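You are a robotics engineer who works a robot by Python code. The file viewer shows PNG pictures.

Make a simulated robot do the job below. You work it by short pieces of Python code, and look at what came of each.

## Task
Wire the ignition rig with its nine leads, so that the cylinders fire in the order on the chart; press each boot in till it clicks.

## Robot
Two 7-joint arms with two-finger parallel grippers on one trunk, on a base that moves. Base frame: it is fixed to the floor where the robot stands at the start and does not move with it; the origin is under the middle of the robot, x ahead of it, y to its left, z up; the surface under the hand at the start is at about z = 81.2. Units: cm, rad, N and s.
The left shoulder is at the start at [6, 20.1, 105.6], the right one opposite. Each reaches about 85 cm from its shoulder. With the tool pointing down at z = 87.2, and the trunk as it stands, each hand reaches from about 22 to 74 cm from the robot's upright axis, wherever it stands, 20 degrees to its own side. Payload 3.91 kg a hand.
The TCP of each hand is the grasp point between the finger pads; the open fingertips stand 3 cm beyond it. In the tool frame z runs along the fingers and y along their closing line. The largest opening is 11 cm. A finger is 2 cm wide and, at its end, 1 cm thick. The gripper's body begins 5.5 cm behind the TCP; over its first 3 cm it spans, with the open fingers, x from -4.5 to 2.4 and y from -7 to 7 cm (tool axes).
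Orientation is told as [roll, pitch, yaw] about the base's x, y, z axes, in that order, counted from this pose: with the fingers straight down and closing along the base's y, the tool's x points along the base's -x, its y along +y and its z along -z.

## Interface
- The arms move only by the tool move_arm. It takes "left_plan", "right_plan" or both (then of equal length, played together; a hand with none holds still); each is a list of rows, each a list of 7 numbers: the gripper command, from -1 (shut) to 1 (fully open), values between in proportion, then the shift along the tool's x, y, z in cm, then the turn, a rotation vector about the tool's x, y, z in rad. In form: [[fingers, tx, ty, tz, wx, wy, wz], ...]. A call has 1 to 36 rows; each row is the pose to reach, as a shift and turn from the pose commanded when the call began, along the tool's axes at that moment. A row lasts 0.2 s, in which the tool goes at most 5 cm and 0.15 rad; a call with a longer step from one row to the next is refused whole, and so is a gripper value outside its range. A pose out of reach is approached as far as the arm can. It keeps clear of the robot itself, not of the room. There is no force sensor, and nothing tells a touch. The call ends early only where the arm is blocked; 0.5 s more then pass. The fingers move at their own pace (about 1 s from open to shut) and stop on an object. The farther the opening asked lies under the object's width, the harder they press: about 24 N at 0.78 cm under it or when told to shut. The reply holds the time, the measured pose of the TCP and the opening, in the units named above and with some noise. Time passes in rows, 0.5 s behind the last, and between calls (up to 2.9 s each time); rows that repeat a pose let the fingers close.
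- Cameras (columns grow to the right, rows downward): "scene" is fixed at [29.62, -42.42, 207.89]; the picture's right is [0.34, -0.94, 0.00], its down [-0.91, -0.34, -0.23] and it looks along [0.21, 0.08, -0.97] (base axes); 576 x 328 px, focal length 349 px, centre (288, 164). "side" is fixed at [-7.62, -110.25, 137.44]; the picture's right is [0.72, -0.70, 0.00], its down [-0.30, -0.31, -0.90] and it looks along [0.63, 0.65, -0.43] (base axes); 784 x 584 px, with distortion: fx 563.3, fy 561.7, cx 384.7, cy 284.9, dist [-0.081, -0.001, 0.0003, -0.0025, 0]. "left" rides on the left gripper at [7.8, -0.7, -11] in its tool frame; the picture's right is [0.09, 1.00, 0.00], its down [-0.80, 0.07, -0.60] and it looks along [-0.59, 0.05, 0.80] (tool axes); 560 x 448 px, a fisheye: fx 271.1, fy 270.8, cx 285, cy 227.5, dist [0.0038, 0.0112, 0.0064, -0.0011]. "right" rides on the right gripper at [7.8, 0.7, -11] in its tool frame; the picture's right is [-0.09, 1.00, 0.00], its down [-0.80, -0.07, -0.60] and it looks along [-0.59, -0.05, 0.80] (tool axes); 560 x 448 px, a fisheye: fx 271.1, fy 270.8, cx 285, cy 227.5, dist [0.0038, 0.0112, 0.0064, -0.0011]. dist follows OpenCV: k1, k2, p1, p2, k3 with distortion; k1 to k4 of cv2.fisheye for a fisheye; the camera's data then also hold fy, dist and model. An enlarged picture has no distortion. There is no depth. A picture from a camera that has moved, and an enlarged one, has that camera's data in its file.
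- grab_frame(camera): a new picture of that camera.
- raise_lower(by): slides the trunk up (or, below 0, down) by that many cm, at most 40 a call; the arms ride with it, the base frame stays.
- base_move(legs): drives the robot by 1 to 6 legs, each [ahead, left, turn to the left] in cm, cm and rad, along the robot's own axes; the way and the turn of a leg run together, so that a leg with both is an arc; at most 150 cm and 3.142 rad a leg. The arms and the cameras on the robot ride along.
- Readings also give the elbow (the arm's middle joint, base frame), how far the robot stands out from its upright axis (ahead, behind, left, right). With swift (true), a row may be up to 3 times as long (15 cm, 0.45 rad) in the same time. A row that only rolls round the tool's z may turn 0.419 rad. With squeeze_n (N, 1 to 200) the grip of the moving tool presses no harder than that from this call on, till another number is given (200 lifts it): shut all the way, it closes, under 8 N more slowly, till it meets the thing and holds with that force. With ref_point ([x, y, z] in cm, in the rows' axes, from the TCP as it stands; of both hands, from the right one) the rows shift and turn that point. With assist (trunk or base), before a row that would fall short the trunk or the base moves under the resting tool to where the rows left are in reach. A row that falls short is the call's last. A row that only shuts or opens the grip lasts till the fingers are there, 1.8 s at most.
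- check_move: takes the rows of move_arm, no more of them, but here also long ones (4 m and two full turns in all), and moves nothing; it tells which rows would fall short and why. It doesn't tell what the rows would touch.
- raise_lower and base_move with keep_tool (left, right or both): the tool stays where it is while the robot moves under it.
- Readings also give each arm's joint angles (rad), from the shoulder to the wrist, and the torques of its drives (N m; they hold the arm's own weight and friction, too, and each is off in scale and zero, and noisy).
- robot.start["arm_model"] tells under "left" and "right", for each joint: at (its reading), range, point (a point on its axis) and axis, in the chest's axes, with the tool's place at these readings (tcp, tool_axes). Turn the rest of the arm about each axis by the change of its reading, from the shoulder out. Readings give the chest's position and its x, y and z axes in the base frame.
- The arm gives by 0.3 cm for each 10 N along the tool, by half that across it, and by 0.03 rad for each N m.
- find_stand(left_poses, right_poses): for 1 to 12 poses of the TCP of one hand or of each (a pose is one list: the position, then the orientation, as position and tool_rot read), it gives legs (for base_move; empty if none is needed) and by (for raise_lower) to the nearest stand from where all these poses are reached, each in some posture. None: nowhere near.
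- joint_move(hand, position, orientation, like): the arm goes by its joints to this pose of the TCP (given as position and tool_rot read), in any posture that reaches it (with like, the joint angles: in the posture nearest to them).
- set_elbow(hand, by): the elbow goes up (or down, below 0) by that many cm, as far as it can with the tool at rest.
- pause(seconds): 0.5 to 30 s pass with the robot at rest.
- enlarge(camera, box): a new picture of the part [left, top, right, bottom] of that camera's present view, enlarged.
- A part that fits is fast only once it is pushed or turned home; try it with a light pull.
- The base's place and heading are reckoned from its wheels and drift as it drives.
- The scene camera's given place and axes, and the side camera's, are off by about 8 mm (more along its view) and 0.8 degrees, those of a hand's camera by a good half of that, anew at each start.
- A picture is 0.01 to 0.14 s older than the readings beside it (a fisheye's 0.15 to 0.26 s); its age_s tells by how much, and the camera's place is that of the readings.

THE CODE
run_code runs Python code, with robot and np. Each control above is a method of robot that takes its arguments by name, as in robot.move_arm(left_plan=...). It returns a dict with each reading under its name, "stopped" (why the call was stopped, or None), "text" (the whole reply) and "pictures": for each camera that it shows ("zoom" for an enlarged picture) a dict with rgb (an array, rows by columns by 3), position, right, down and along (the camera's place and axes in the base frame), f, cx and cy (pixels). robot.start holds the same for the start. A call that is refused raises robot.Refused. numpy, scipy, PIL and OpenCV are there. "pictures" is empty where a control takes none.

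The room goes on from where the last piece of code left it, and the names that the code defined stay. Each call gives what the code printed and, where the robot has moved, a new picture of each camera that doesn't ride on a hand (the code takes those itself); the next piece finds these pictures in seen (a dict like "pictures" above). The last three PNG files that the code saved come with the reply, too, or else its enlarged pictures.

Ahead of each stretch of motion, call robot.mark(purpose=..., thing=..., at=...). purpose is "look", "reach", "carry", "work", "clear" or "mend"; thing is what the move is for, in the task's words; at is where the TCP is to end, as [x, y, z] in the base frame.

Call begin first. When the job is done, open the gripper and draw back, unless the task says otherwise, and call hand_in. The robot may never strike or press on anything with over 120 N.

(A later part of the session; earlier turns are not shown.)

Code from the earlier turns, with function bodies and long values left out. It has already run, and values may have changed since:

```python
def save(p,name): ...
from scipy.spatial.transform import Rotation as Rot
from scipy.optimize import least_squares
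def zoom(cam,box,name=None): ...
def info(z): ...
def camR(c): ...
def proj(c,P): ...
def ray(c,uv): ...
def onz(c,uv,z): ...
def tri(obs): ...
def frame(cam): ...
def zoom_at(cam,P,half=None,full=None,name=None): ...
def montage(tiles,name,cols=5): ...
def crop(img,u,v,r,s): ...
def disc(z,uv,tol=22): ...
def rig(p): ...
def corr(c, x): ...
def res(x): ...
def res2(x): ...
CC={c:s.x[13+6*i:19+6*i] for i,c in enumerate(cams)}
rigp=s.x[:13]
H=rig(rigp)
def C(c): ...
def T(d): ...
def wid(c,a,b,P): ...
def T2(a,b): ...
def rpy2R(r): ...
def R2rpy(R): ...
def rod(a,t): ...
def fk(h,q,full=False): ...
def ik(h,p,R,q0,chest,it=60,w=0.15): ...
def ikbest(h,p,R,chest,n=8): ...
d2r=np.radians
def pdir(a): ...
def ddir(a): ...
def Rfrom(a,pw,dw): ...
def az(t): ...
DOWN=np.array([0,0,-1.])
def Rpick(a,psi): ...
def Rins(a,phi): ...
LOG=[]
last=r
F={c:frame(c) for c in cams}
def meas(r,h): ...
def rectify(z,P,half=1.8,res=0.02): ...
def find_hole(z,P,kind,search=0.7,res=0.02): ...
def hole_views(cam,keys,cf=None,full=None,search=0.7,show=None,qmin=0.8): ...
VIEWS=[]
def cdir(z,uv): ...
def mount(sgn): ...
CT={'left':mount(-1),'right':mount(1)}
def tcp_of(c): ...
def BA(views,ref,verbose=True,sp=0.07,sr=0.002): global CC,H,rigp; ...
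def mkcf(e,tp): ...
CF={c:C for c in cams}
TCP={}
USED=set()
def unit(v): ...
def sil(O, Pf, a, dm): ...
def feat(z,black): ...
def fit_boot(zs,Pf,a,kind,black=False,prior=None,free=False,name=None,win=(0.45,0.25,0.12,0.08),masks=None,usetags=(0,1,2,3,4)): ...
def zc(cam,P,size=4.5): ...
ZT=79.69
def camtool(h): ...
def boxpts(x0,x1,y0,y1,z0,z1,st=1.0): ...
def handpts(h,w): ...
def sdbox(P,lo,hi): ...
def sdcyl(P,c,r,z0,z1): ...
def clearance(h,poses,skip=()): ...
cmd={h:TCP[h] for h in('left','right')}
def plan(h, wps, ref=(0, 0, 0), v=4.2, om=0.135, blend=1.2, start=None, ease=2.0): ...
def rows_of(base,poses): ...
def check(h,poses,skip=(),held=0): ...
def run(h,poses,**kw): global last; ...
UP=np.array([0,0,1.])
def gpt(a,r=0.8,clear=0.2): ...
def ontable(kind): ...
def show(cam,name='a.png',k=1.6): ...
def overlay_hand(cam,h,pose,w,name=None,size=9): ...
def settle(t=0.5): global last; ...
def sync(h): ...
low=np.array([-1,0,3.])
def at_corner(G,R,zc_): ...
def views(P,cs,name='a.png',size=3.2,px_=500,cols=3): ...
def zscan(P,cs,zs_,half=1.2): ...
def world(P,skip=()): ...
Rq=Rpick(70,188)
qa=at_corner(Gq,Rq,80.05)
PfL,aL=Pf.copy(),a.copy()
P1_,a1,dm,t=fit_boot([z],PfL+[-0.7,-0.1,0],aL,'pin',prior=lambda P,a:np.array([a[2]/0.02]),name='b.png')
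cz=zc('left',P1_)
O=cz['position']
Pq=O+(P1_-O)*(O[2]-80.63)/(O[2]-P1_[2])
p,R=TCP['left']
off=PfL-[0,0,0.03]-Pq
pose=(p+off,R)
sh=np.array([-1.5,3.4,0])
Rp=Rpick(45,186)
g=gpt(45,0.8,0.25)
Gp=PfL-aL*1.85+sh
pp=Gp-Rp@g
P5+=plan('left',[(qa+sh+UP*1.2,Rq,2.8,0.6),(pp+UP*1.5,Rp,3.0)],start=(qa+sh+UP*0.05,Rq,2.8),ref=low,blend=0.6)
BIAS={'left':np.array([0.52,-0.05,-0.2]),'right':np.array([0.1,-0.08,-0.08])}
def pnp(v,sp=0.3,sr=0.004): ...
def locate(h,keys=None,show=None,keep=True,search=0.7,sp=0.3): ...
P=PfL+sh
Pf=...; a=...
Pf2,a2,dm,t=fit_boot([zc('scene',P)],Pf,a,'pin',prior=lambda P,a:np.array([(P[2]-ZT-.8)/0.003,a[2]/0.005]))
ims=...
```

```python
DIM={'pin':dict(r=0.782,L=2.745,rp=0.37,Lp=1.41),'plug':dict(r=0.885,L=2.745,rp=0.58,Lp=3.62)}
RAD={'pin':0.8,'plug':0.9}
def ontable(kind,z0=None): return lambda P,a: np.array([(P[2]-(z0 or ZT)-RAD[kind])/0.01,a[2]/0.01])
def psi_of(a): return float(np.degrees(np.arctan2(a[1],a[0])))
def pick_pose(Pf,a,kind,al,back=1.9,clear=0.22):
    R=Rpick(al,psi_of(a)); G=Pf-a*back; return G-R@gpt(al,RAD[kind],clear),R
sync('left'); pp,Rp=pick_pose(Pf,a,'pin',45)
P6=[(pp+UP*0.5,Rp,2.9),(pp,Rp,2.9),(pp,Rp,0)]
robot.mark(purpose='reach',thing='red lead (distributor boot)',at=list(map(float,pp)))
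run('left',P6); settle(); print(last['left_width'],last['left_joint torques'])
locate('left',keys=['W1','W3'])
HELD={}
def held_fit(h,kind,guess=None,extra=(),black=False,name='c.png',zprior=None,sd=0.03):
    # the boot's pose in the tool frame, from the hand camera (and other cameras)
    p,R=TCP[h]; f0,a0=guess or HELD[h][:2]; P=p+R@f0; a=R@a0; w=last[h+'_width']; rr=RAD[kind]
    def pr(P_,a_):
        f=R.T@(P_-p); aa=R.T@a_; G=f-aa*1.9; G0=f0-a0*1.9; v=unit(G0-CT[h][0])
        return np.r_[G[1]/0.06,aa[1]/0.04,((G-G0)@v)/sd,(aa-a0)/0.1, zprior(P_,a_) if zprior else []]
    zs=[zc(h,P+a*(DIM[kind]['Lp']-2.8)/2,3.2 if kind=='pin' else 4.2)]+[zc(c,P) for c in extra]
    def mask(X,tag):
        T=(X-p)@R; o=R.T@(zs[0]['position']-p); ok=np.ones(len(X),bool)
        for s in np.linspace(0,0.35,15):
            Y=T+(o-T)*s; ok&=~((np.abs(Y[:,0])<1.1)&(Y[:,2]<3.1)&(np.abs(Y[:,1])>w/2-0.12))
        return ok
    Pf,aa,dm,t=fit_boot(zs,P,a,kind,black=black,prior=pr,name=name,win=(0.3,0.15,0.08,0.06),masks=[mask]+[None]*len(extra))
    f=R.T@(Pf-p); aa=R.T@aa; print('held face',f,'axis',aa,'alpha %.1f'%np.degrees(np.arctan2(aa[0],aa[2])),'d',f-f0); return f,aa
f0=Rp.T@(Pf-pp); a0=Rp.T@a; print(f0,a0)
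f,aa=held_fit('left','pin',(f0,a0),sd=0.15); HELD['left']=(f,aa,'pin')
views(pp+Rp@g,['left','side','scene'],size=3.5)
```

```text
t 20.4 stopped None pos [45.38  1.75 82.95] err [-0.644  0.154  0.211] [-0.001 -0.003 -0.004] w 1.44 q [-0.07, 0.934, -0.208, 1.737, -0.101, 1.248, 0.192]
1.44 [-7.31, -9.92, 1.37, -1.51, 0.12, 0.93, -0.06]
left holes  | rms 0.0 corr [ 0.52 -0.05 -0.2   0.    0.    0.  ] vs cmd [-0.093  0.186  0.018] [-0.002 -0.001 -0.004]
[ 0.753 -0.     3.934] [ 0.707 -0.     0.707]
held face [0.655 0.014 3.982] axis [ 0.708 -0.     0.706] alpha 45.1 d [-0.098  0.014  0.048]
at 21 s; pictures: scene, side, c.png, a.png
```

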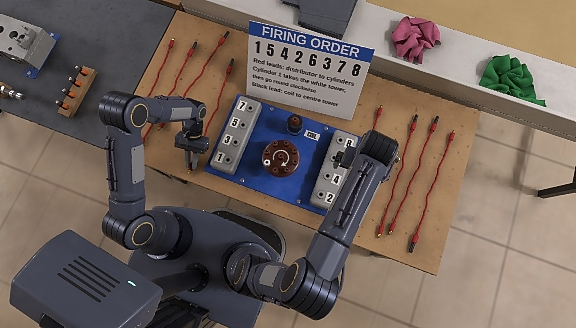

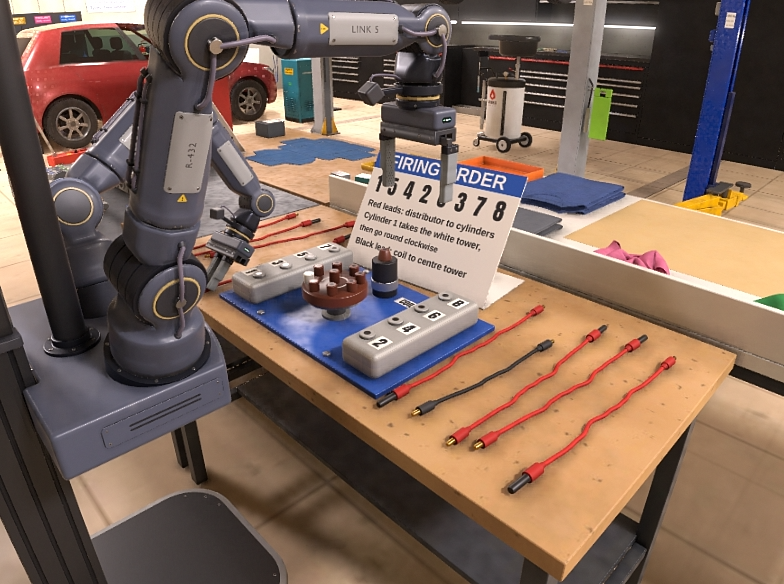

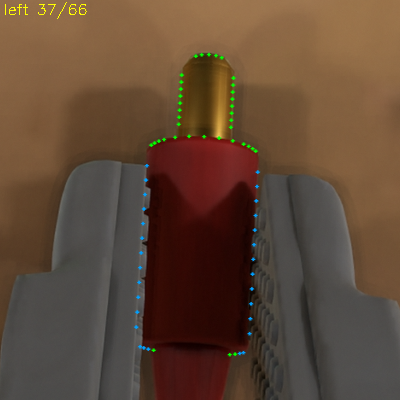

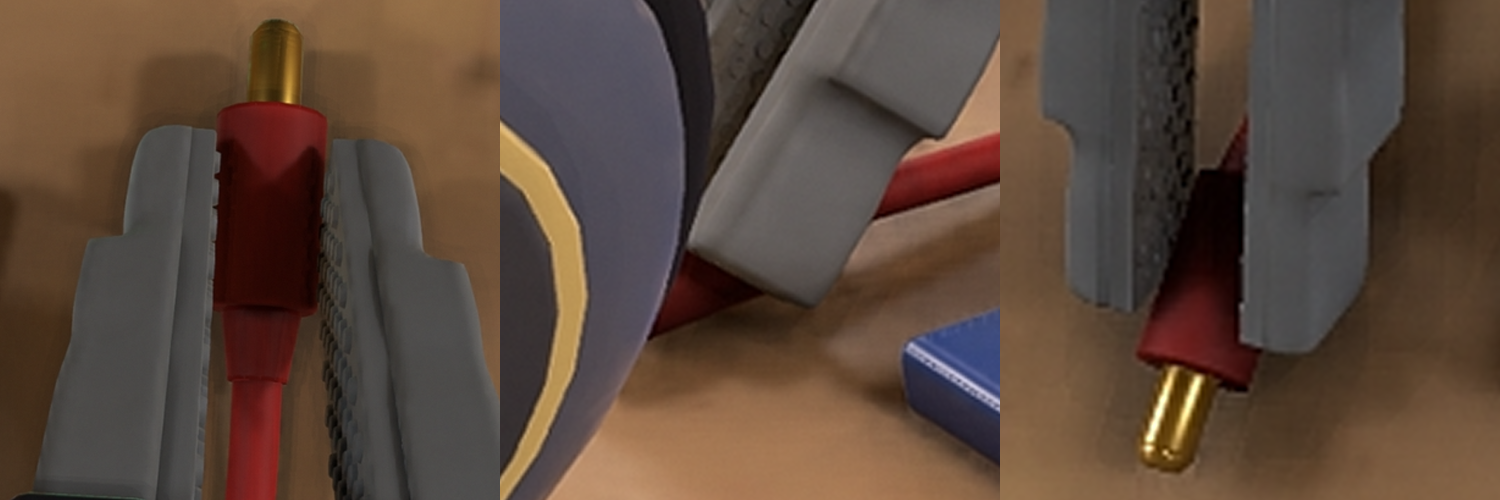

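```python
sync('left')
def Rtilt(al,psi,tilt):
    # boot pointing to azimuth psi, tipped down by tilt degrees (90 = pin down, hand on the side psi)
    t=d2r(tilt); return Rfrom(al,az(psi)*np.cos(t)+DOWN*np.sin(t),DOWN*np.cos(t)-az(psi)*np.sin(t))
def posef(h,Pface,R): return np.array(Pface,float)-R@HELD[h][0]
f=HELD['left'][0]; Pf=cmd['left'][0]+cmd['left'][1]@f
R1=Rtilt(45,183,35)
P7=plan('left',[(cmd['left'][0]+UP*4,cmd['left'][1],0),(posef('left',[44,1.5,101],R1),R1,0)],ref=f)
check('left',P7,held=1.5)
robot.mark(purpose='carry',thing='red lead (distributor boot)',at=list(map(float,P7[-1][0])))
run('left',P7); settle()
save(zoom('side',[170,150,420,330]),'a.png'); save(zoom('scene',[130,20,330,200]),'b.png'); show('left','c.png')
```

```text
rows 8 clear {('finger', 'table'): (1.15, 0)}
every row is in reach
t 23.0 stopped None pos [ 44.82   1.55 104.82] err [-0.515 -0.006  0.012] [-0.004  0.001 -0.002] w 1.44 q [-0.391, 0.113, -0.159, 1.979, -0.272, 1.316, 0.419]
at 24 s; pictures: scene, side, a.png, b.png, c.png
```

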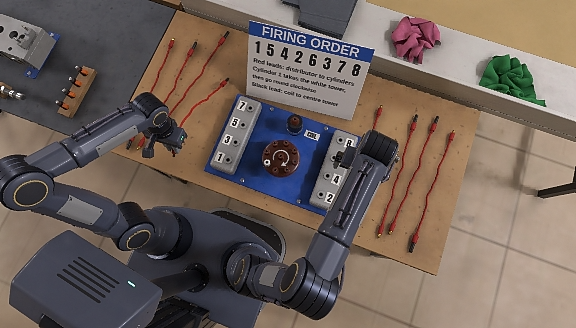

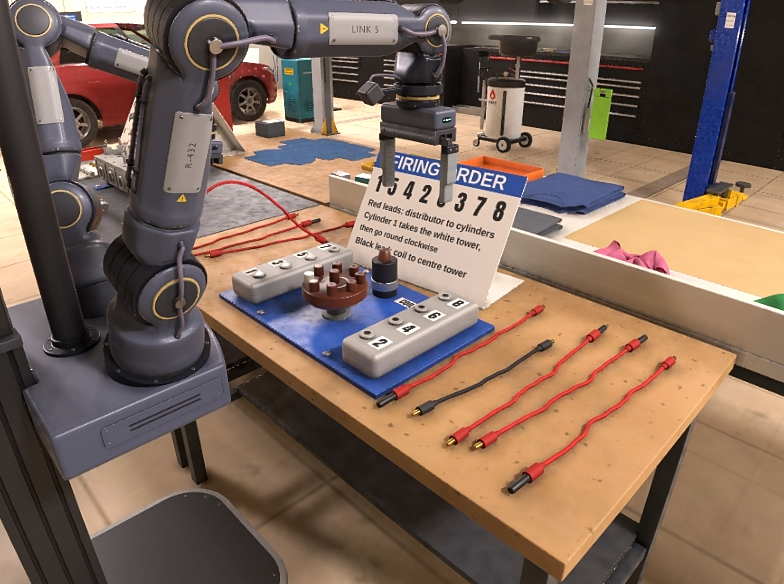

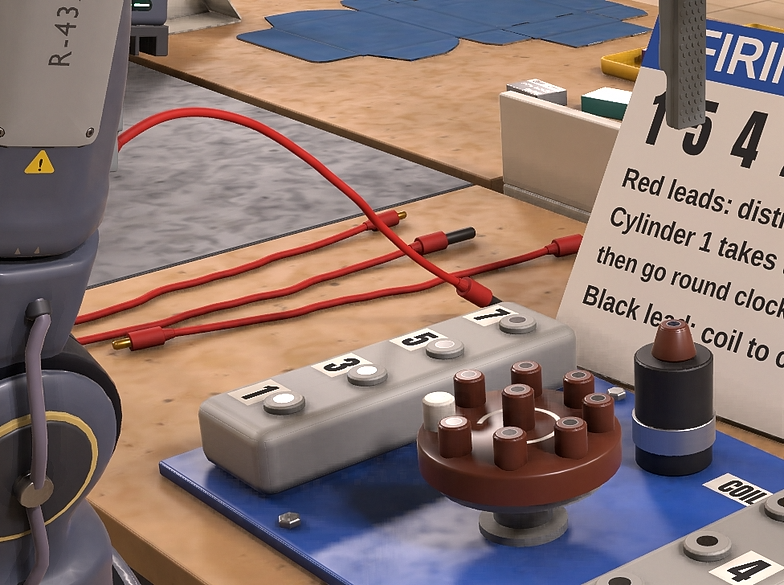

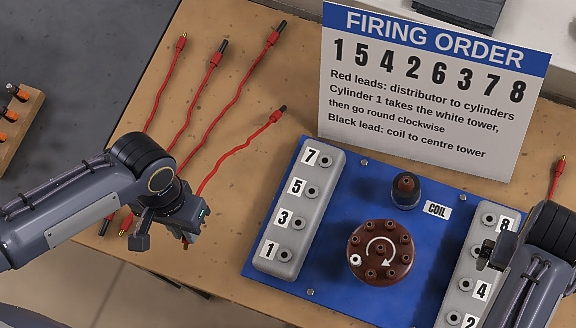

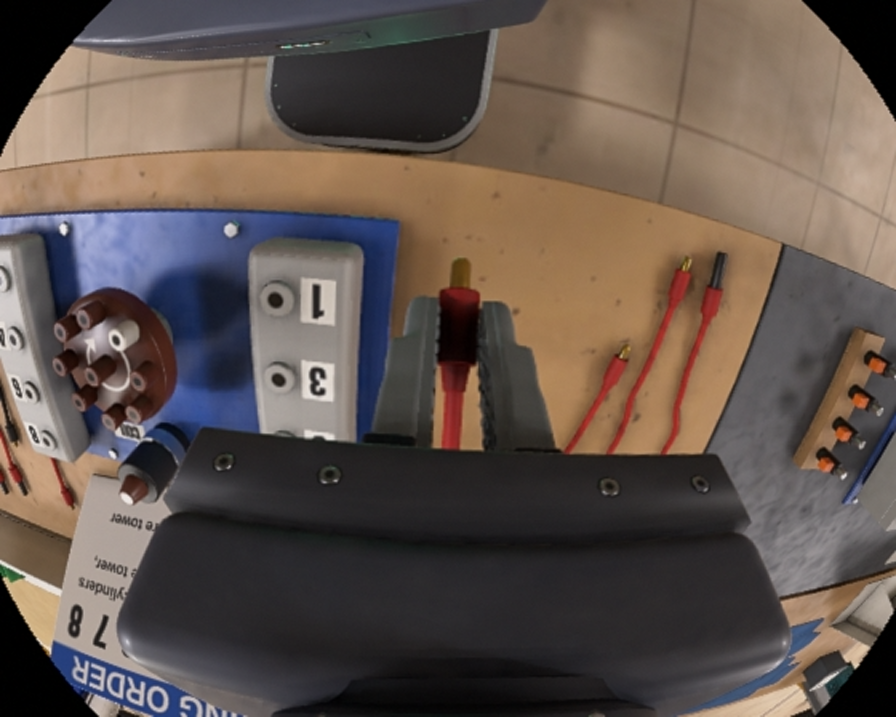

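```python
locate('left'); f,aa=held_fit('left','pin',name='c.png')
zs_=C(zoom('side',[170,150,420,330])); zc_=C(zoom('scene',[130,20,330,200]))
tip=tri([(zs_,(503,305)),(zc_,(285,107))]); print('tip~',tip)
Pb,e=tri([(zs_,(478,292)),(zc_,(275,117))]); print('boot',Pb,e)
# cable points: side rays cut with the vertical plane through hand and boot
A=TCP['left'][0]+TCP['left'][1]@HELD['left'][0]; n=unit(np.cross(Pb-A,UP)); pts=[]
for uv in[(120,143),(150,122),(190,111),(240,120),(290,147),(330,178),(370,215),(410,250),(450,278),(478,292)]:
    o,d=ray(zs_,uv); X=o+d*((A-o)@n)/(d@n); pts.append(X); print(X)
print('face',A,TCP['left'][1]@HELD['left'][1])
views(Pb,['side','scene','right'],size=6)
```

```text
left holes T0 T45 T90 T135 T180 T225 T270 T315 TC W1 W3 W6 W8 | rms 0.3 corr [ 0.322 -0.084  0.046  0.001 -0.    -0.002] vs cmd [-0.009 -0.137  0.017] [-0.001  0.004 -0.004]
held face [0.67  0.016 3.968] axis [0.72  0.005 0.694] alpha 46.1 d [ 0.016  0.002 -0.014]
tip~ (array([81.306,  2.27 , 81.198]), [np.float64(0.2541613020521435), np.float64(0.2541613020521508)])
boot [78.09   2.396 83.16 ] [np.float64(0.2685682330025629), np.float64(0.26856823300255944)]
[ 47.25    1.465 102.921]
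[ 49.749   1.54  103.911]
[ 52.988   1.638 104.059]
[ 56.978   1.759 102.595]
[61.02   1.881 99.693]
[64.356  1.981 96.503]
[67.828  2.086 92.648]
[71.522  2.198 88.732]
[75.487  2.318 85.199]
[78.433  2.406 83.109]
face [ 43.974   1.366 101.023] [-0.821 -0.04  -0.569]
at 24 s; pictures: c.png, a.png
```

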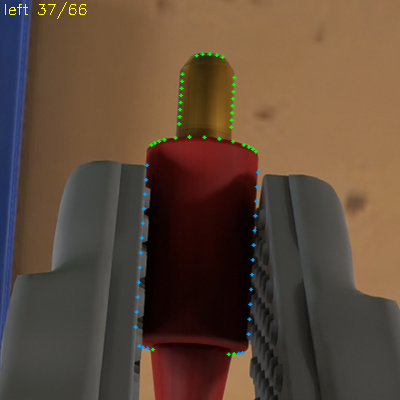

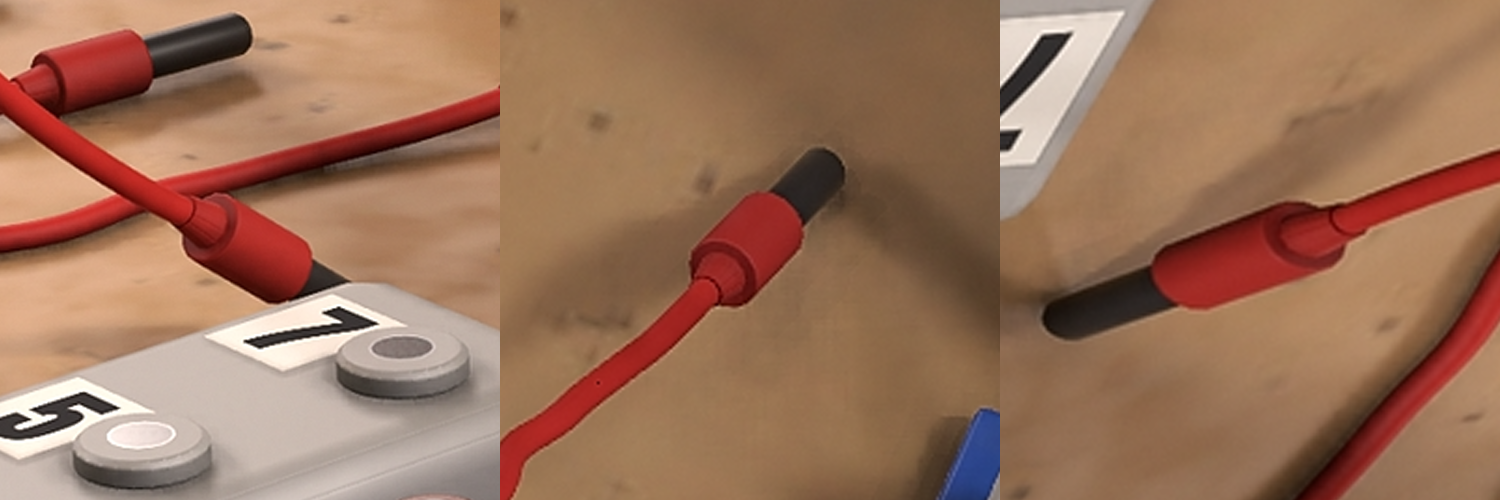

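```python
from scipy.optimize import minimize
def wsd(P):
    Q=(P-[rigp[0],rigp[1],0])@rod([0,0,1],rigp[2]); Qa=Q.copy(); Qa[:,1]=np.abs(Q[:,1])
    o=np.array([78.5,-7.0,ZT]); ey=unit([4.0,-42,0]); ez=unit(np.array([92.7,-5.2,106])-o); ez=unit(ez-ey*(ez@ey)); en=np.cross(ey,ez)
    return np.min([sdbox(P,[38.5,-94,ZT-8],[104,150,ZT]),sdbox(Q,[-13,-26,ZT-3],[20,26,ZT+1.2]),sdbox(Qa,[-10.2,16,ZT-3],[16.5,22.6,85.1])-1,sdcyl(P,H['TC'],6.6,ZT,89.5),sdcyl(P,H['COIL'],2.6,ZT,90.5),
        sdbox(np.stack([(P-o)@ey,(P-o)@ez,(P-o)@en],1),[0,-3,-.5],[42.3,30.2,.5])],0)
def wsdg(P):
    e=1e-3; n=len(P); d=wsd(np.vstack([P,P+[e,0,0],P+[0,e,0],P+[0,0,e]])).reshape(4,n); return d[0],(d[1:]-d[0]).T/e
class RodSim:
    def __init__(s,face,axis,dirn,Lc=36.6,free='plug',k=2200,mb=12,mu=0.8,n=14):
        s.l=np.r_[np.full(n,Lc/n),3.9+DIM[free]['Lp']]; s.u=np.tile(unit(dirn),(n+1,1)); s.k=k; s.mu=mu; s.n=n; s.Lp=DIM[free]['Lp']
        # contact/mass points as (segment, fraction)
        L=s.l[-1]; s.pt=[(i,1.) for i in range(n)]+[(n,1.1/L),(n,3.9/L),(n,(L-0.4)/L)]; s.r=np.r_[np.full(n,.35),RAD[free],RAD[free],DIM[free]['rp']]
        s.m=np.r_[np.full(n,Lc/n),mb*.35,mb*.5,mb*.15]; s.A=np.array([[s.l[j] if j<i else (s.l[j]*fr if j==i else 0) for j in range(n+1)] for i,fr in s.pt])
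        s.set(face,axis); s.X=s.o+s.A@s.u; s.N=np.zeros(len(s.m)); s.nrm=np.tile(UP,(len(s.m),1))
    def set(s,face,axis): s.t0=-unit(axis); s.o=np.array(face)+s.t0*3.9
    def E(s,x):
        U=x.reshape(-1,3); nu=np.linalg.norm(U,axis=1)[:,None]; T=U/nu; TT=np.vstack([s.t0,T]); D=np.diff(TT,axis=0); kk=np.full(len(D),s.k/s.l[0]); kk[0]*=2; kk[-1]*=2
        E=0.5*(kk*(D**2).sum(1)).sum(); g=kk[:,None]*D; gT=g-np.vstack([g[1:],np.zeros(3)]); X=s.o+s.A@T; E+=s.m@(X[:,2]-80); gX=np.outer(s.m,UP)
        d,n=wsdg(X); pen=np.maximum(s.r-d,0); E+=60*(pen**2).sum(); gX-=120*pen[:,None]*n; s._N=120*pen; s._n=n
        dx=X-s.X; dx-=s.nrm*(dx*s.nrm).sum(1)[:,None]; q=np.sqrt((dx**2).sum(1)+0.02**2); E+=s.mu*s.N@q; gX+=(s.mu*s.N/q)[:,None]*dx
        gT=gT+s.A.T@gX; return E+50*((nu-1)**2).sum(),((gT-T*(gT*T).sum(1)[:,None])/nu+100*(nu-1)*T).ravel()
    def step(s,face,axis,it=2):
        s.set(face,axis)
        for _ in range(it):
            r=minimize(s.E,s.u.ravel(),jac=True,method='L-BFGS-B',options=dict(maxiter=70)); s.E(r.x); U=r.x.reshape(-1,3); s.u=U/np.linalg.norm(U,axis=1)[:,None]; s.N=0.5*s.N+0.5*s._N; s.nrm=s._n
        s.X=s.o+s.A@s.u
    def go(s,seq,sub=2):
        for (f0,a0),(f1,a1) in zip(seq,seq[1:]):
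            for t in np.arange(1,sub+1)/sub: s.step(f0+(f1-f0)*t,unit(a0+(a1-a0)*t))
        return s
    def boot(s): a=s.u[-1]; return s.X[-2].copy(),round(psi_of(a)),round(float(np.degrees(np.arcsin(-a[2]))))
def fseq(h,poses): return [(p+R@HELD[h][0],R@HELD[h][1]) for p,R,w in poses]
import time,copy
seq=[(np.array([42.73,1.26,80.49]),az(186))]+fseq('left',P7); pts=np.array(pts); best=[]
t0=time.time()
for k_,mb in[(1000,6),(2200,6),(2200,15),(4000,6),(4000,15),(4000,30),(8000,15),(8000,35)]:
    s_=RodSim(*seq[0],az(2),k=k_,mb=mb); s_.go(seq); Xd=np.vstack([s_.o,s_.X]); Xi=np.vstack([a_+(b_-a_)*t for a_,b_ in zip(Xd,Xd[1:]) for t in np.linspace(0,1,10)])
    e=np.linalg.norm(pts[:,None,[0,2]]-Xi[None,:,[0,2]],axis=2).min(1); print(k_,mb,'err %.2f'%np.sqrt((e**2).mean()),s_.boot(),'top %.1f'%s_.X[:,2].max(),round(time.time()-t0,1))
```

```text
1000 6 err 3.60 (array([78.253,  2.792, 80.983]), 2, 14) top 103.8 0.9
2200 6 err 0.83 (array([79.325,  2.852, 81.964]), 2, 33) top 104.1 1.6
2200 15 err 1.13 (array([79.3  ,  2.846, 81.809]), 2, 31) top 104.1 2.6
4000 6 err 0.71 (array([78.812,  2.963, 82.545]), 2, 46) top 104.5 3.3
4000 15 err 0.45 (array([78.959,  2.9  , 82.397]), 2, 43) top 104.4 4.1
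4000 30 err 0.20 (array([79.093,  2.867, 82.179]), 2, 39) top 104.3 4.8
8000 15 err 1.46 (array([77.93 ,  3.136, 82.867]), 3, 54) top 104.8 5.6
8000 35 err 1.12 (array([78.296,  2.941, 82.648]), 2, 50) top 104.7 6.3
at 24 s; pictures: none, as the robot has not moved
```

```python
KK,MB=3300,24
S0=RodSim(*seq[0],az(2),k=KK,mb=MB).go(seq); print(S0.boot())
sync('left'); HELD['left']=(f,unit([0.707,0,0.707]),'pin')
def ins_pose(h,key,phi,up):
    f,a,kind=HELD[h]; al=np.degrees(np.arctan2(a[0],a[2])); R=Rins(al,phi); R=Rot.align_vectors([DOWN],[R@a])[0].as_matrix()@R; return H[key]+UP*up-R@f,R
def path_to(h,key,phi,via=(),up=2.4,high=4.5):
    p,R=ins_pose(h,key,phi,up); return plan(h,list(via)+[(p+UP*(high-up),R,0),(p,R,0,0.5)],ref=HELD[h][0])
for key,phi in[('T0',170),('T45',170),('T90',150),('T135',150)]:
  for nm,via in[('direct',[]),('via',[(posef('left',[44,0,101],Rtilt(45,170,70)),Rtilt(45,170,70),0)]),('via2',[(posef('left',[38,0,102],Rtilt(45,180,40)),Rtilt(45,180,40),0)])]:
    P=path_to('left',key,phi,via); s_=copy.deepcopy(S0); sq=[seq[-1]]+fseq('left',P); s_.go(sq); b1=s_.boot(); s_.go([sq[-1],(H[key],DOWN)],4); print(key,nm,b1,s_.boot(),'tip',s_.X[-1],'top %.1f'%s_.X[:,2].max())
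```

```text
(array([79.204,  2.862, 82.086]), 2, 37)
T0 direct (array([77.93 , -4.326, 82.478]), 58, 47) (array([77.963, -4.272, 82.462]), 58, 48) tip [79.107 -2.453 80.064] top 100.8
T0 via (array([72.992, -1.822, 82.476]), 69, 47) (array([73.015, -1.763, 82.46 ]), 69, 48) tip [73.8    0.24  80.064] top 100.7
T0 via2 (array([73.49 , -2.09 , 82.485]), 68, 47) (array([73.515, -2.03 , 82.471]), 67, 48) tip [74.333 -0.056 80.062] top 100.8
T45 direct (array([78.469, -2.091, 82.484]), 53, 47) (array([78.508, -2.039, 82.469]), 53, 48) tip [79.796 -0.331 80.062] top 100.8
T45 via (array([73.517, -0.026, 82.612]), 63, 52) (array([73.555,  0.05 , 82.606]), 63, 53) tip [74.425  1.791 80.042] top 101.1
T45 via2 (array([74.059,  0.324, 82.529]), 63, 49) (array([74.092,  0.389, 82.518]), 63, 50) tip [75.039  2.233 80.055] top 100.9
T90 direct (array([77.231, -2.635, 82.49 ]), 47, 47) (array([77.276, -2.586, 82.476]), 47, 49) tip [78.735 -1.034 80.061] top 100.8
T90 via (array([73.16 , -0.026, 82.565]), 56, 50) (array([73.203,  0.039, 82.556]), 56, 51) tip [74.327  1.718 80.049] top 101.0
T90 via2 (array([73.554,  0.185, 82.506]), 56, 48) (array([73.592,  0.243, 82.493]), 56, 49) tip [74.777  1.986 80.059] top 100.8
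T135 direct (array([74.552, -3.729, 82.572]), 43, 47) (array([74.508, -3.69 , 82.463]), 42, 46) tip [76.16  -2.211 80.128] top 100.3
T135 via (array([71.274, -2.166, 82.486]), 53, 47) (array([71.314, -2.114, 82.471]), 53, 48) tip [72.612 -0.417 80.062] top 100.8
T135 via2 (array([71.55 , -2.472, 82.497]), 52, 48) (array([71.592, -2.419, 82.483]), 52, 49) tip [72.903 -0.752 80.06 ] top 100.8
at 24 s; pictures: none, as the robot has not moved
```

```python
via=[(posef('left',[45,-1,100.5],Rtilt(45,168,66)),Rtilt(45,168,66),0)]
P8=path_to('left','T0',168,via,up=2.6); check('left',P8,held=1.5)
robot.mark(purpose='carry',thing='red lead (distributor boot)',at=list(map(float,P8[-1][0])))
run('left',P8); settle()
locate('left',show='b.png'); locate('right')
f,aa=held_fit('left','pin',name='c.png'); show('left')
```

```text
rows 16 clear {}
every row is in reach
t 27.9 stopped None pos [ 59.86 -28.74  96.55] err [-0.059  0.124  0.325] [ 0.005 -0.008  0.012] w 1.44 q [-0.873, 0.827, -0.077, 1.834, -1.581, 0.579, 1.927]
left holes T0 T45 T90 T135 T225 T315 TC W4 W5 W6 W7 W8 | rms 0.5 corr [ 0.003 -0.033 -0.127 -0.001  0.001 -0.001] vs cmd [-0.081 -0.039 -0.042] [ 0.006 -0.004  0.009]
right holes T0 T135 T180 T225 T270 T315 TC COIL W2 W4 W6 W7 W8 | rms 0.3 corr [ 0.086 -0.061 -0.003  0.003  0.    -0.001] vs cmd [ 0.111 -0.127 -0.111] [ 0.001  0.001 -0.001]
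held face [0.812 0.011 3.752] axis [0.765 0.002 0.644] alpha 49.9 d [ 0.142 -0.005 -0.216]
at 38 s; pictures: scene, side, b.png, c.png, a.png
```

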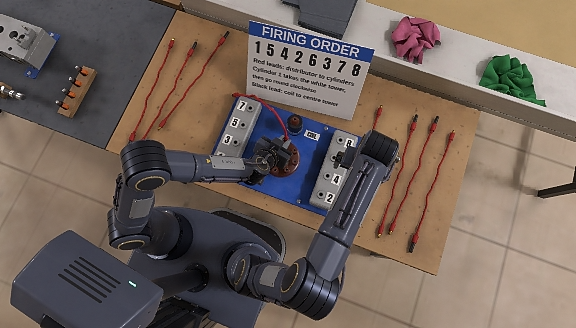

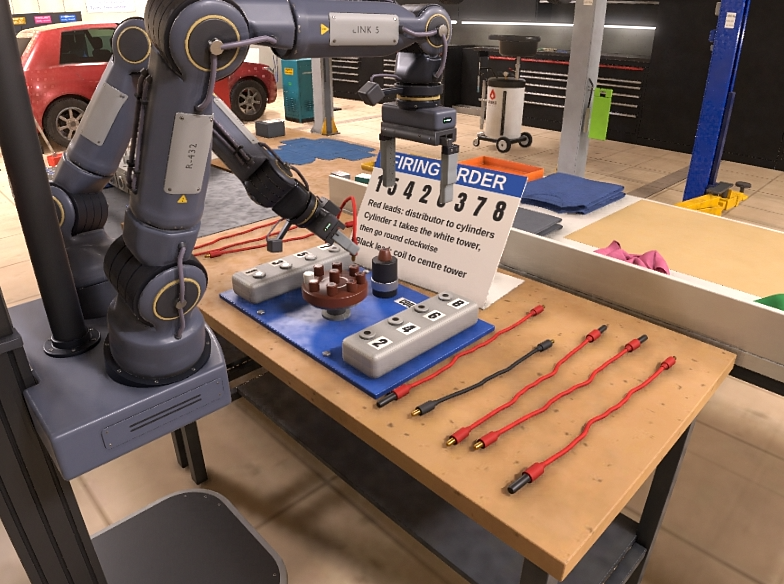

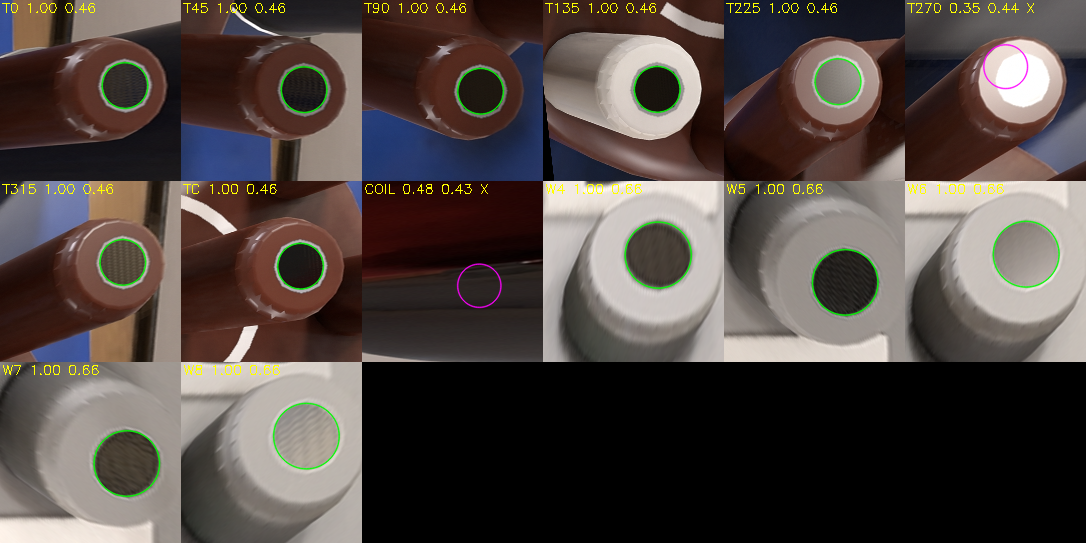

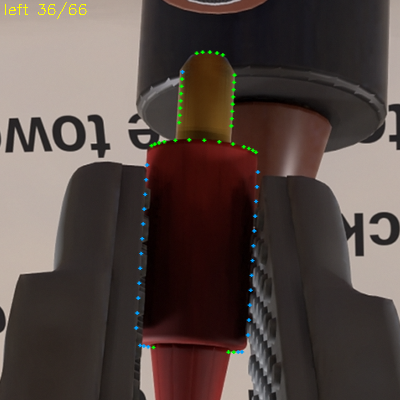

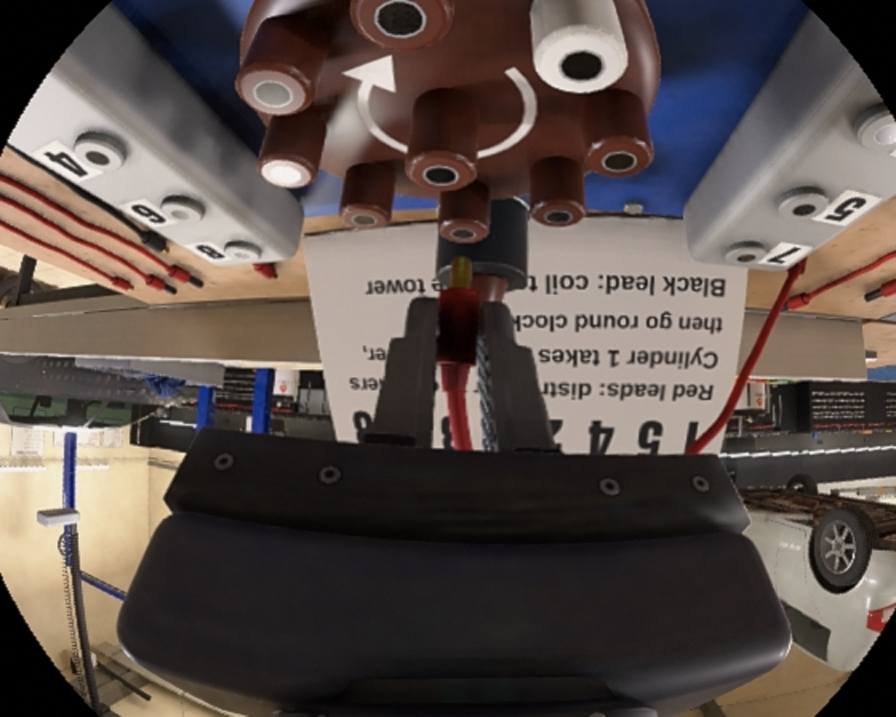

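```python
F['side']=frame('side'); F['scene']=frame('scene'); locate('left',keep=False); locate('right',keep=False)
f,aa=held_fit('left','pin',extra=('side','right'),name='c.png',sd=0.3)
p,R=TCP['left']; Pf=p+R@f; a=R@aa; print('face',Pf-H['T0'],'axis',a,'tip',Pf+a*1.4-H['T0'])
views(H['T0']+UP*2.5,['left','side','right'],size=3.5)
```

```text
left holes T0 T45 T90 T135 T180 T225 T315 TC W4 W5 W6 W7 W8 | rms 0.5 corr [-0.005 -0.035 -0.128 -0.001  0.001 -0.001] vs cmd [-0.079 -0.041 -0.044] [ 0.006 -0.004  0.009]
right holes T0 T135 T180 T225 T270 T315 TC COIL W2 W4 W6 W7 W8 | rms 0.3 corr [ 0.091 -0.057  0.008  0.003  0.001 -0.001] vs cmd [ 0.115 -0.124 -0.1  ] [ 0.001  0.001 -0.001]
held face [0.675 0.006 4.029] axis [ 0.763 -0.008  0.646] alpha 49.8 d [ 0.004 -0.01   0.061]
face [-0.025 -0.017  2.516] axis [-0.079  0.015 -0.997] tip [-0.135  0.005  1.121]
at 47 s; pictures: c.png, a.png
```

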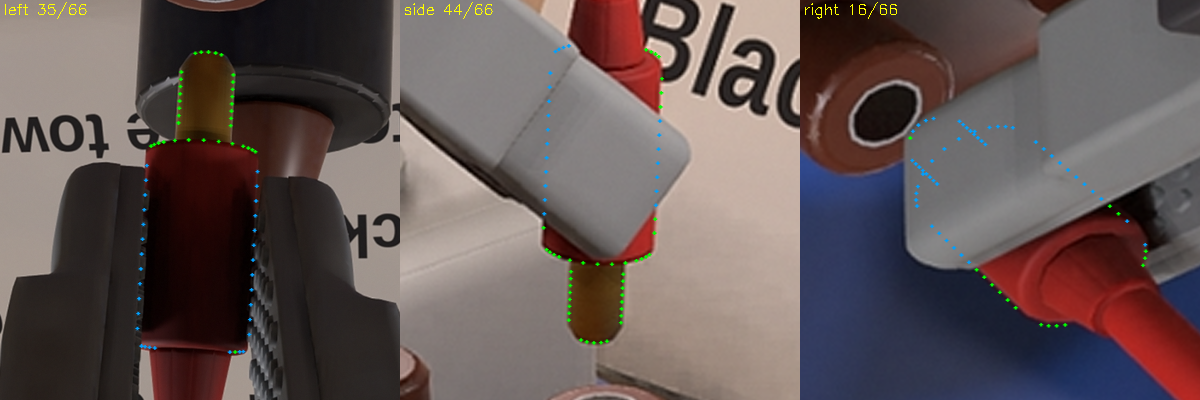

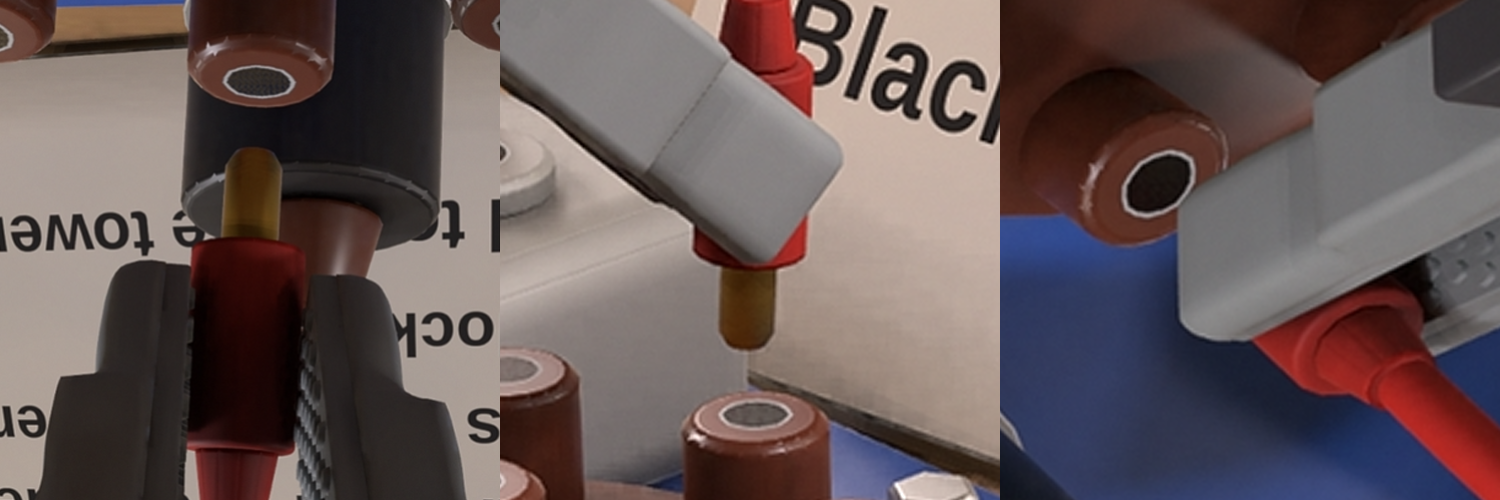

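```python
HELD['left']=(f,aa,'pin'); sync('left')
def ins_now(h,key,up):
    f,a,kind=HELD[h]; R=cmd[h][1]; R=Rot.align_vectors([DOWN],[R@a])[0].as_matrix()@R; return H[key]+UP*up-R@f,R
p0,R=ins_now('left','T0',0)
P9=[(p0+UP*u,R,0) for u in(2.0,1.65,1.5,1.2,0.8,0.4,0.0)]
robot.mark(purpose='work',thing='red lead (distributor boot)',at=list(map(float,p0)))
run('left',P9); print(last['left_joint torques']); settle(); print(last['left_joint torques'])
locate('left',keys=['T45','T90','T315','TC','T135'],keep=False)
views(H['T0']+UP*1.2,['left','side'],size=2.5)
f2,a2=held_fit('left','pin',extra=('side',),name='c.png',sd=0.2); print(TCP['left'][0]+TCP['left'][1]@f2-H['T0'],TCP['left'][1]@a2)
```

```text
t 48.9 stopped None pos [ 59.43 -28.77  94.09] err [-0.181  0.068  0.627] [-0.011 -0.009  0.   ] w 1.44 q [-0.899, 0.892, -0.112, 1.897, -1.895, 0.618, 2.279]
[-2.4, -6.17, 1.05, -0.78, 0.4, 0.07, -0.08]
[-2.42, -6.41, 0.44, -0.44, 0.53, -0.07, -0.07]
left holes T45 T90 T315 TC T135 | rms 0.2 corr [ 0.12  -0.045 -0.235 -0.001 -0.001 -0.002] vs cmd [-0.031  0.049  0.473] [-0.009 -0.007 -0.003]
held face [0.662 0.003 4.014] axis [0.744 0.002 0.669] alpha 48.0 d [-0.013 -0.003 -0.014]
[-0.015  0.011  0.514] [ 0.038 -0.006 -0.999]
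at 49 s; pictures: scene, side, a.png, c.png
```

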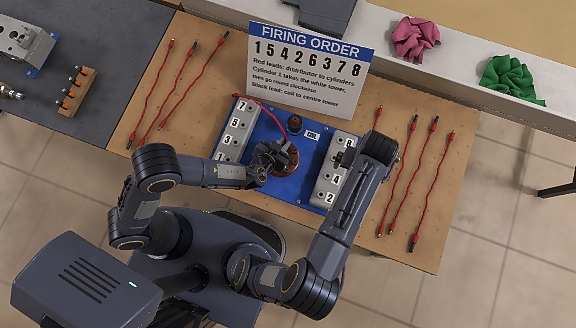

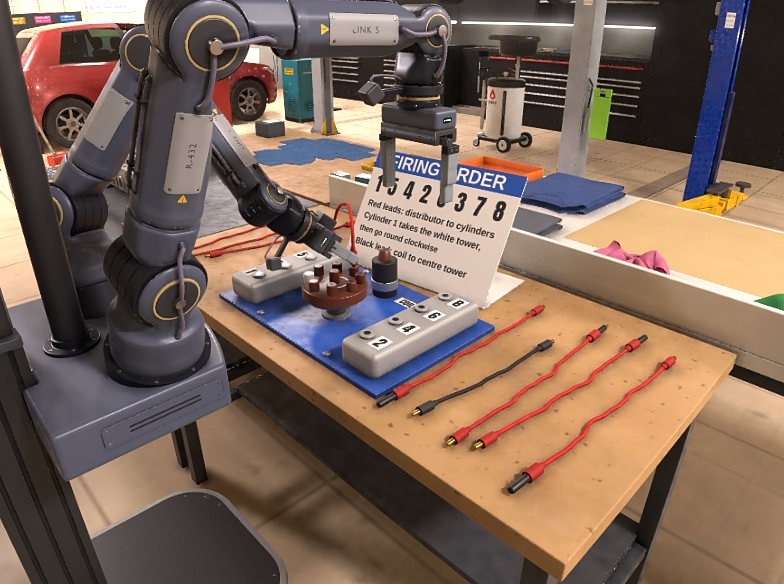

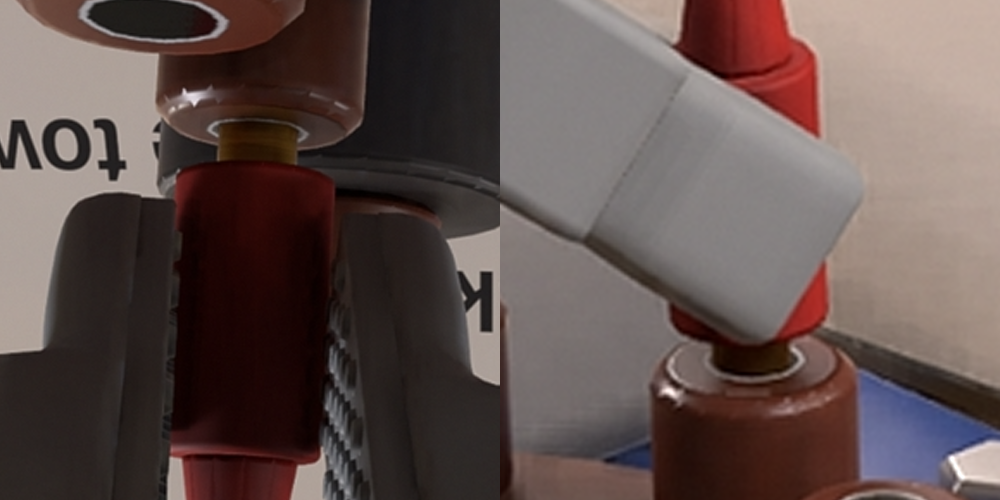

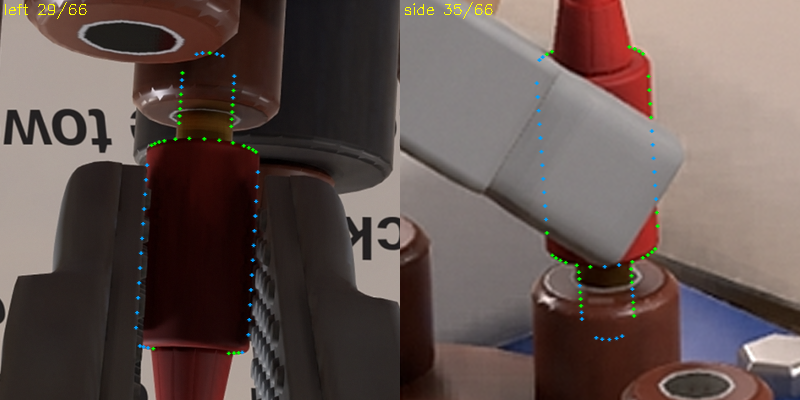

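```python
def force(h,r0,r1):
    q=np.array(r1[h+'_joint angles']); p,R,pts,axs=fk(h,q,True); pc=p+R@[-0.5,0,2.6]; J=np.cross(axs,pc-pts)/100.
    dt=np.array(r1[h+'_joint torques'])-np.array(r0[h+'_joint torques']); w=np.array([1,1,1,1.5,3,3,3]); return -np.linalg.lstsq(J*w[:,None],dt*w,rcond=None)[0]
HOV=LOG[-2]; print('force now',force('left',HOV,last))
P10=[(p0+UP*u,R,0) for u in(-0.3,-0.6,-0.6)]
run('left',P10); print('force',force('left',HOV,last)); settle(); print('force',force('left',HOV,last))
locate('left',keys=['T45','T90','T315','TC','T135'],keep=False)
views(H['T0']+UP*1.2,['left','side'],size=2.5)
print(TCP['left'][0]+TCP['left'][1]@f2-H['T0'])
```

```text
force now [-1.1   -2.696  7.226]
t 50.2 stopped None pos [ 59.51 -28.76  93.61] err [-0.101  0.078  0.747] [-0.013 -0.014 -0.004] w 1.44 q [-0.892, 0.906, -0.108, 1.901, -1.927, 0.623, 2.309]
force [-3.476 -1.707 10.366]
force [-0.961 -2.655  8.913]
left holes T45 T90 T315 TC T135 | rms 0.4 corr [ 0.008 -0.227 -0.164 -0.001  0.001 -0.002] vs cmd [-0.028  0.06   0.54 ] [-0.011 -0.009 -0.006]
[-0.006  0.006 -0.011]
at 51 s; pictures: scene, side, a.png
```

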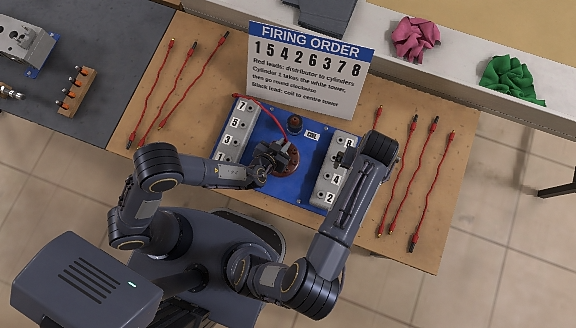

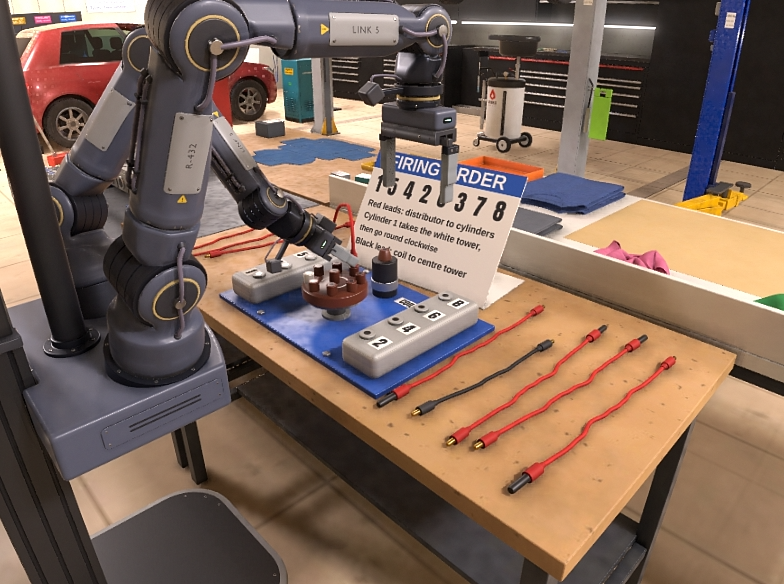

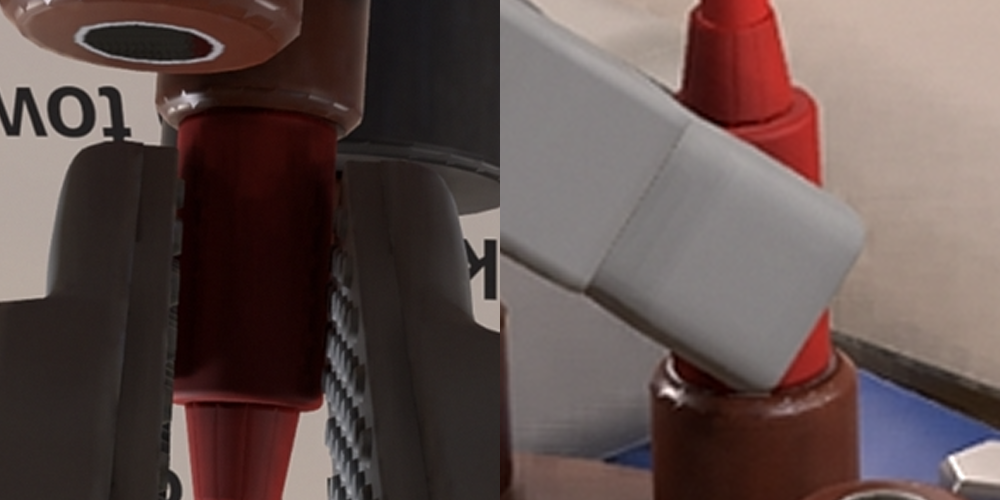

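```python
run('left',[(p0+UP*u,R,0) for u in(-0.1,0.27,0.27)]); print('force',force('left',HOV,last))
locate('left',keys=['T45','T90','T315','TC','T135'],keep=False)
views(H['T0']+UP*1.2,['left','side'],size=2.5)
print(TCP['left'][0]+TCP['left'][1]@f2-H['T0'])
```

```text
t 51.3 stopped None pos [ 59.61 -28.85  93.75] err [-0.001 -0.012  0.017] [-0.005  0.004 -0.004] w 1.44 q [-0.894, 0.897, -0.108, 1.894, -1.887, 0.609, 2.267]
force [ 3.026 -3.761 -7.482]
left holes T45 T90 T315 TC T135 | rms 0.3 corr [-0.024 -0.112 -0.218 -0.002 -0.006 -0.002] vs cmd [ 0.015  0.044 -0.303] [-0.007  0.    -0.005]
[ 0.008  0.006 -0.011]
at 51 s; pictures: scene, side, a.png
```

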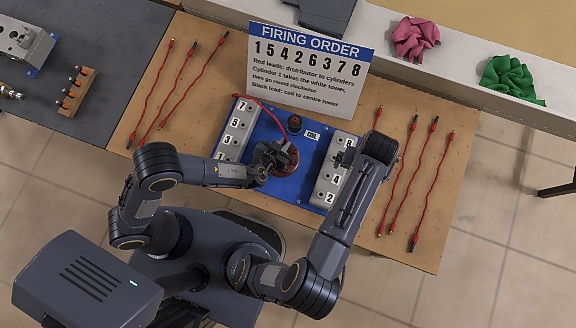

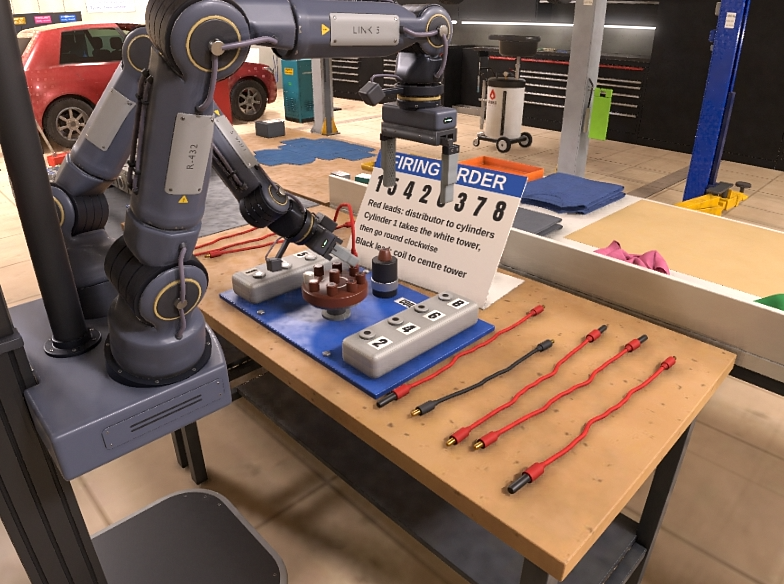

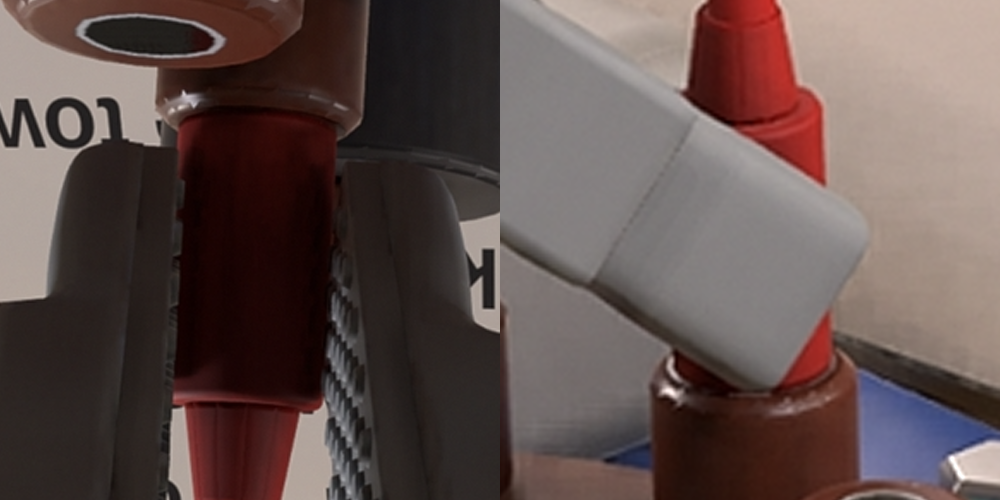

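```python
USED.add('T0')
def scene_boot(P,psi,kind,cams_=('scene',),black=False,name=None):
    P=np.array([P[0],P[1],ZT+RAD[kind]]); Pf,a,dm,t=fit_boot([zc(c,P) for c in cams_],P,az(psi),kind,black=black,prior=ontable(kind),win=(0.7,0.4,0.2,0.1,0.08),name=name); return Pf,a,t
B={}; tl=[]
for k,P,ps,kind in[('L2n',(53.8,18.9),172,'pin'),('L3n',(44.3,22.9),179,'pin'),('L4f',(89.4,29.7),4,'pin'),('L4n',(45.2,26.8),184,'plug')]:
    Pf,a,t=scene_boot(P,ps,kind); B[k]=(Pf,a,kind); tl+=t; print(k,Pf,psi_of(a))
montage(tl,'c.png',4)
save(zoom('scene',[130,20,330,200]),'b.png'); views([73,-2,83],['scene','right','left'],size=7)
```

```text
L2n [54.276 19.245 80.49 ] 169.82110413933432
L3n [44.589 23.337 80.49 ] 178.1226524750222
L4f [89.566 30.188 80.49 ] 3.1118597419532708
L4n [45.503 27.391 80.59 ] -176.05875360748104
at 51 s; pictures: c.png, b.png, a.png
```

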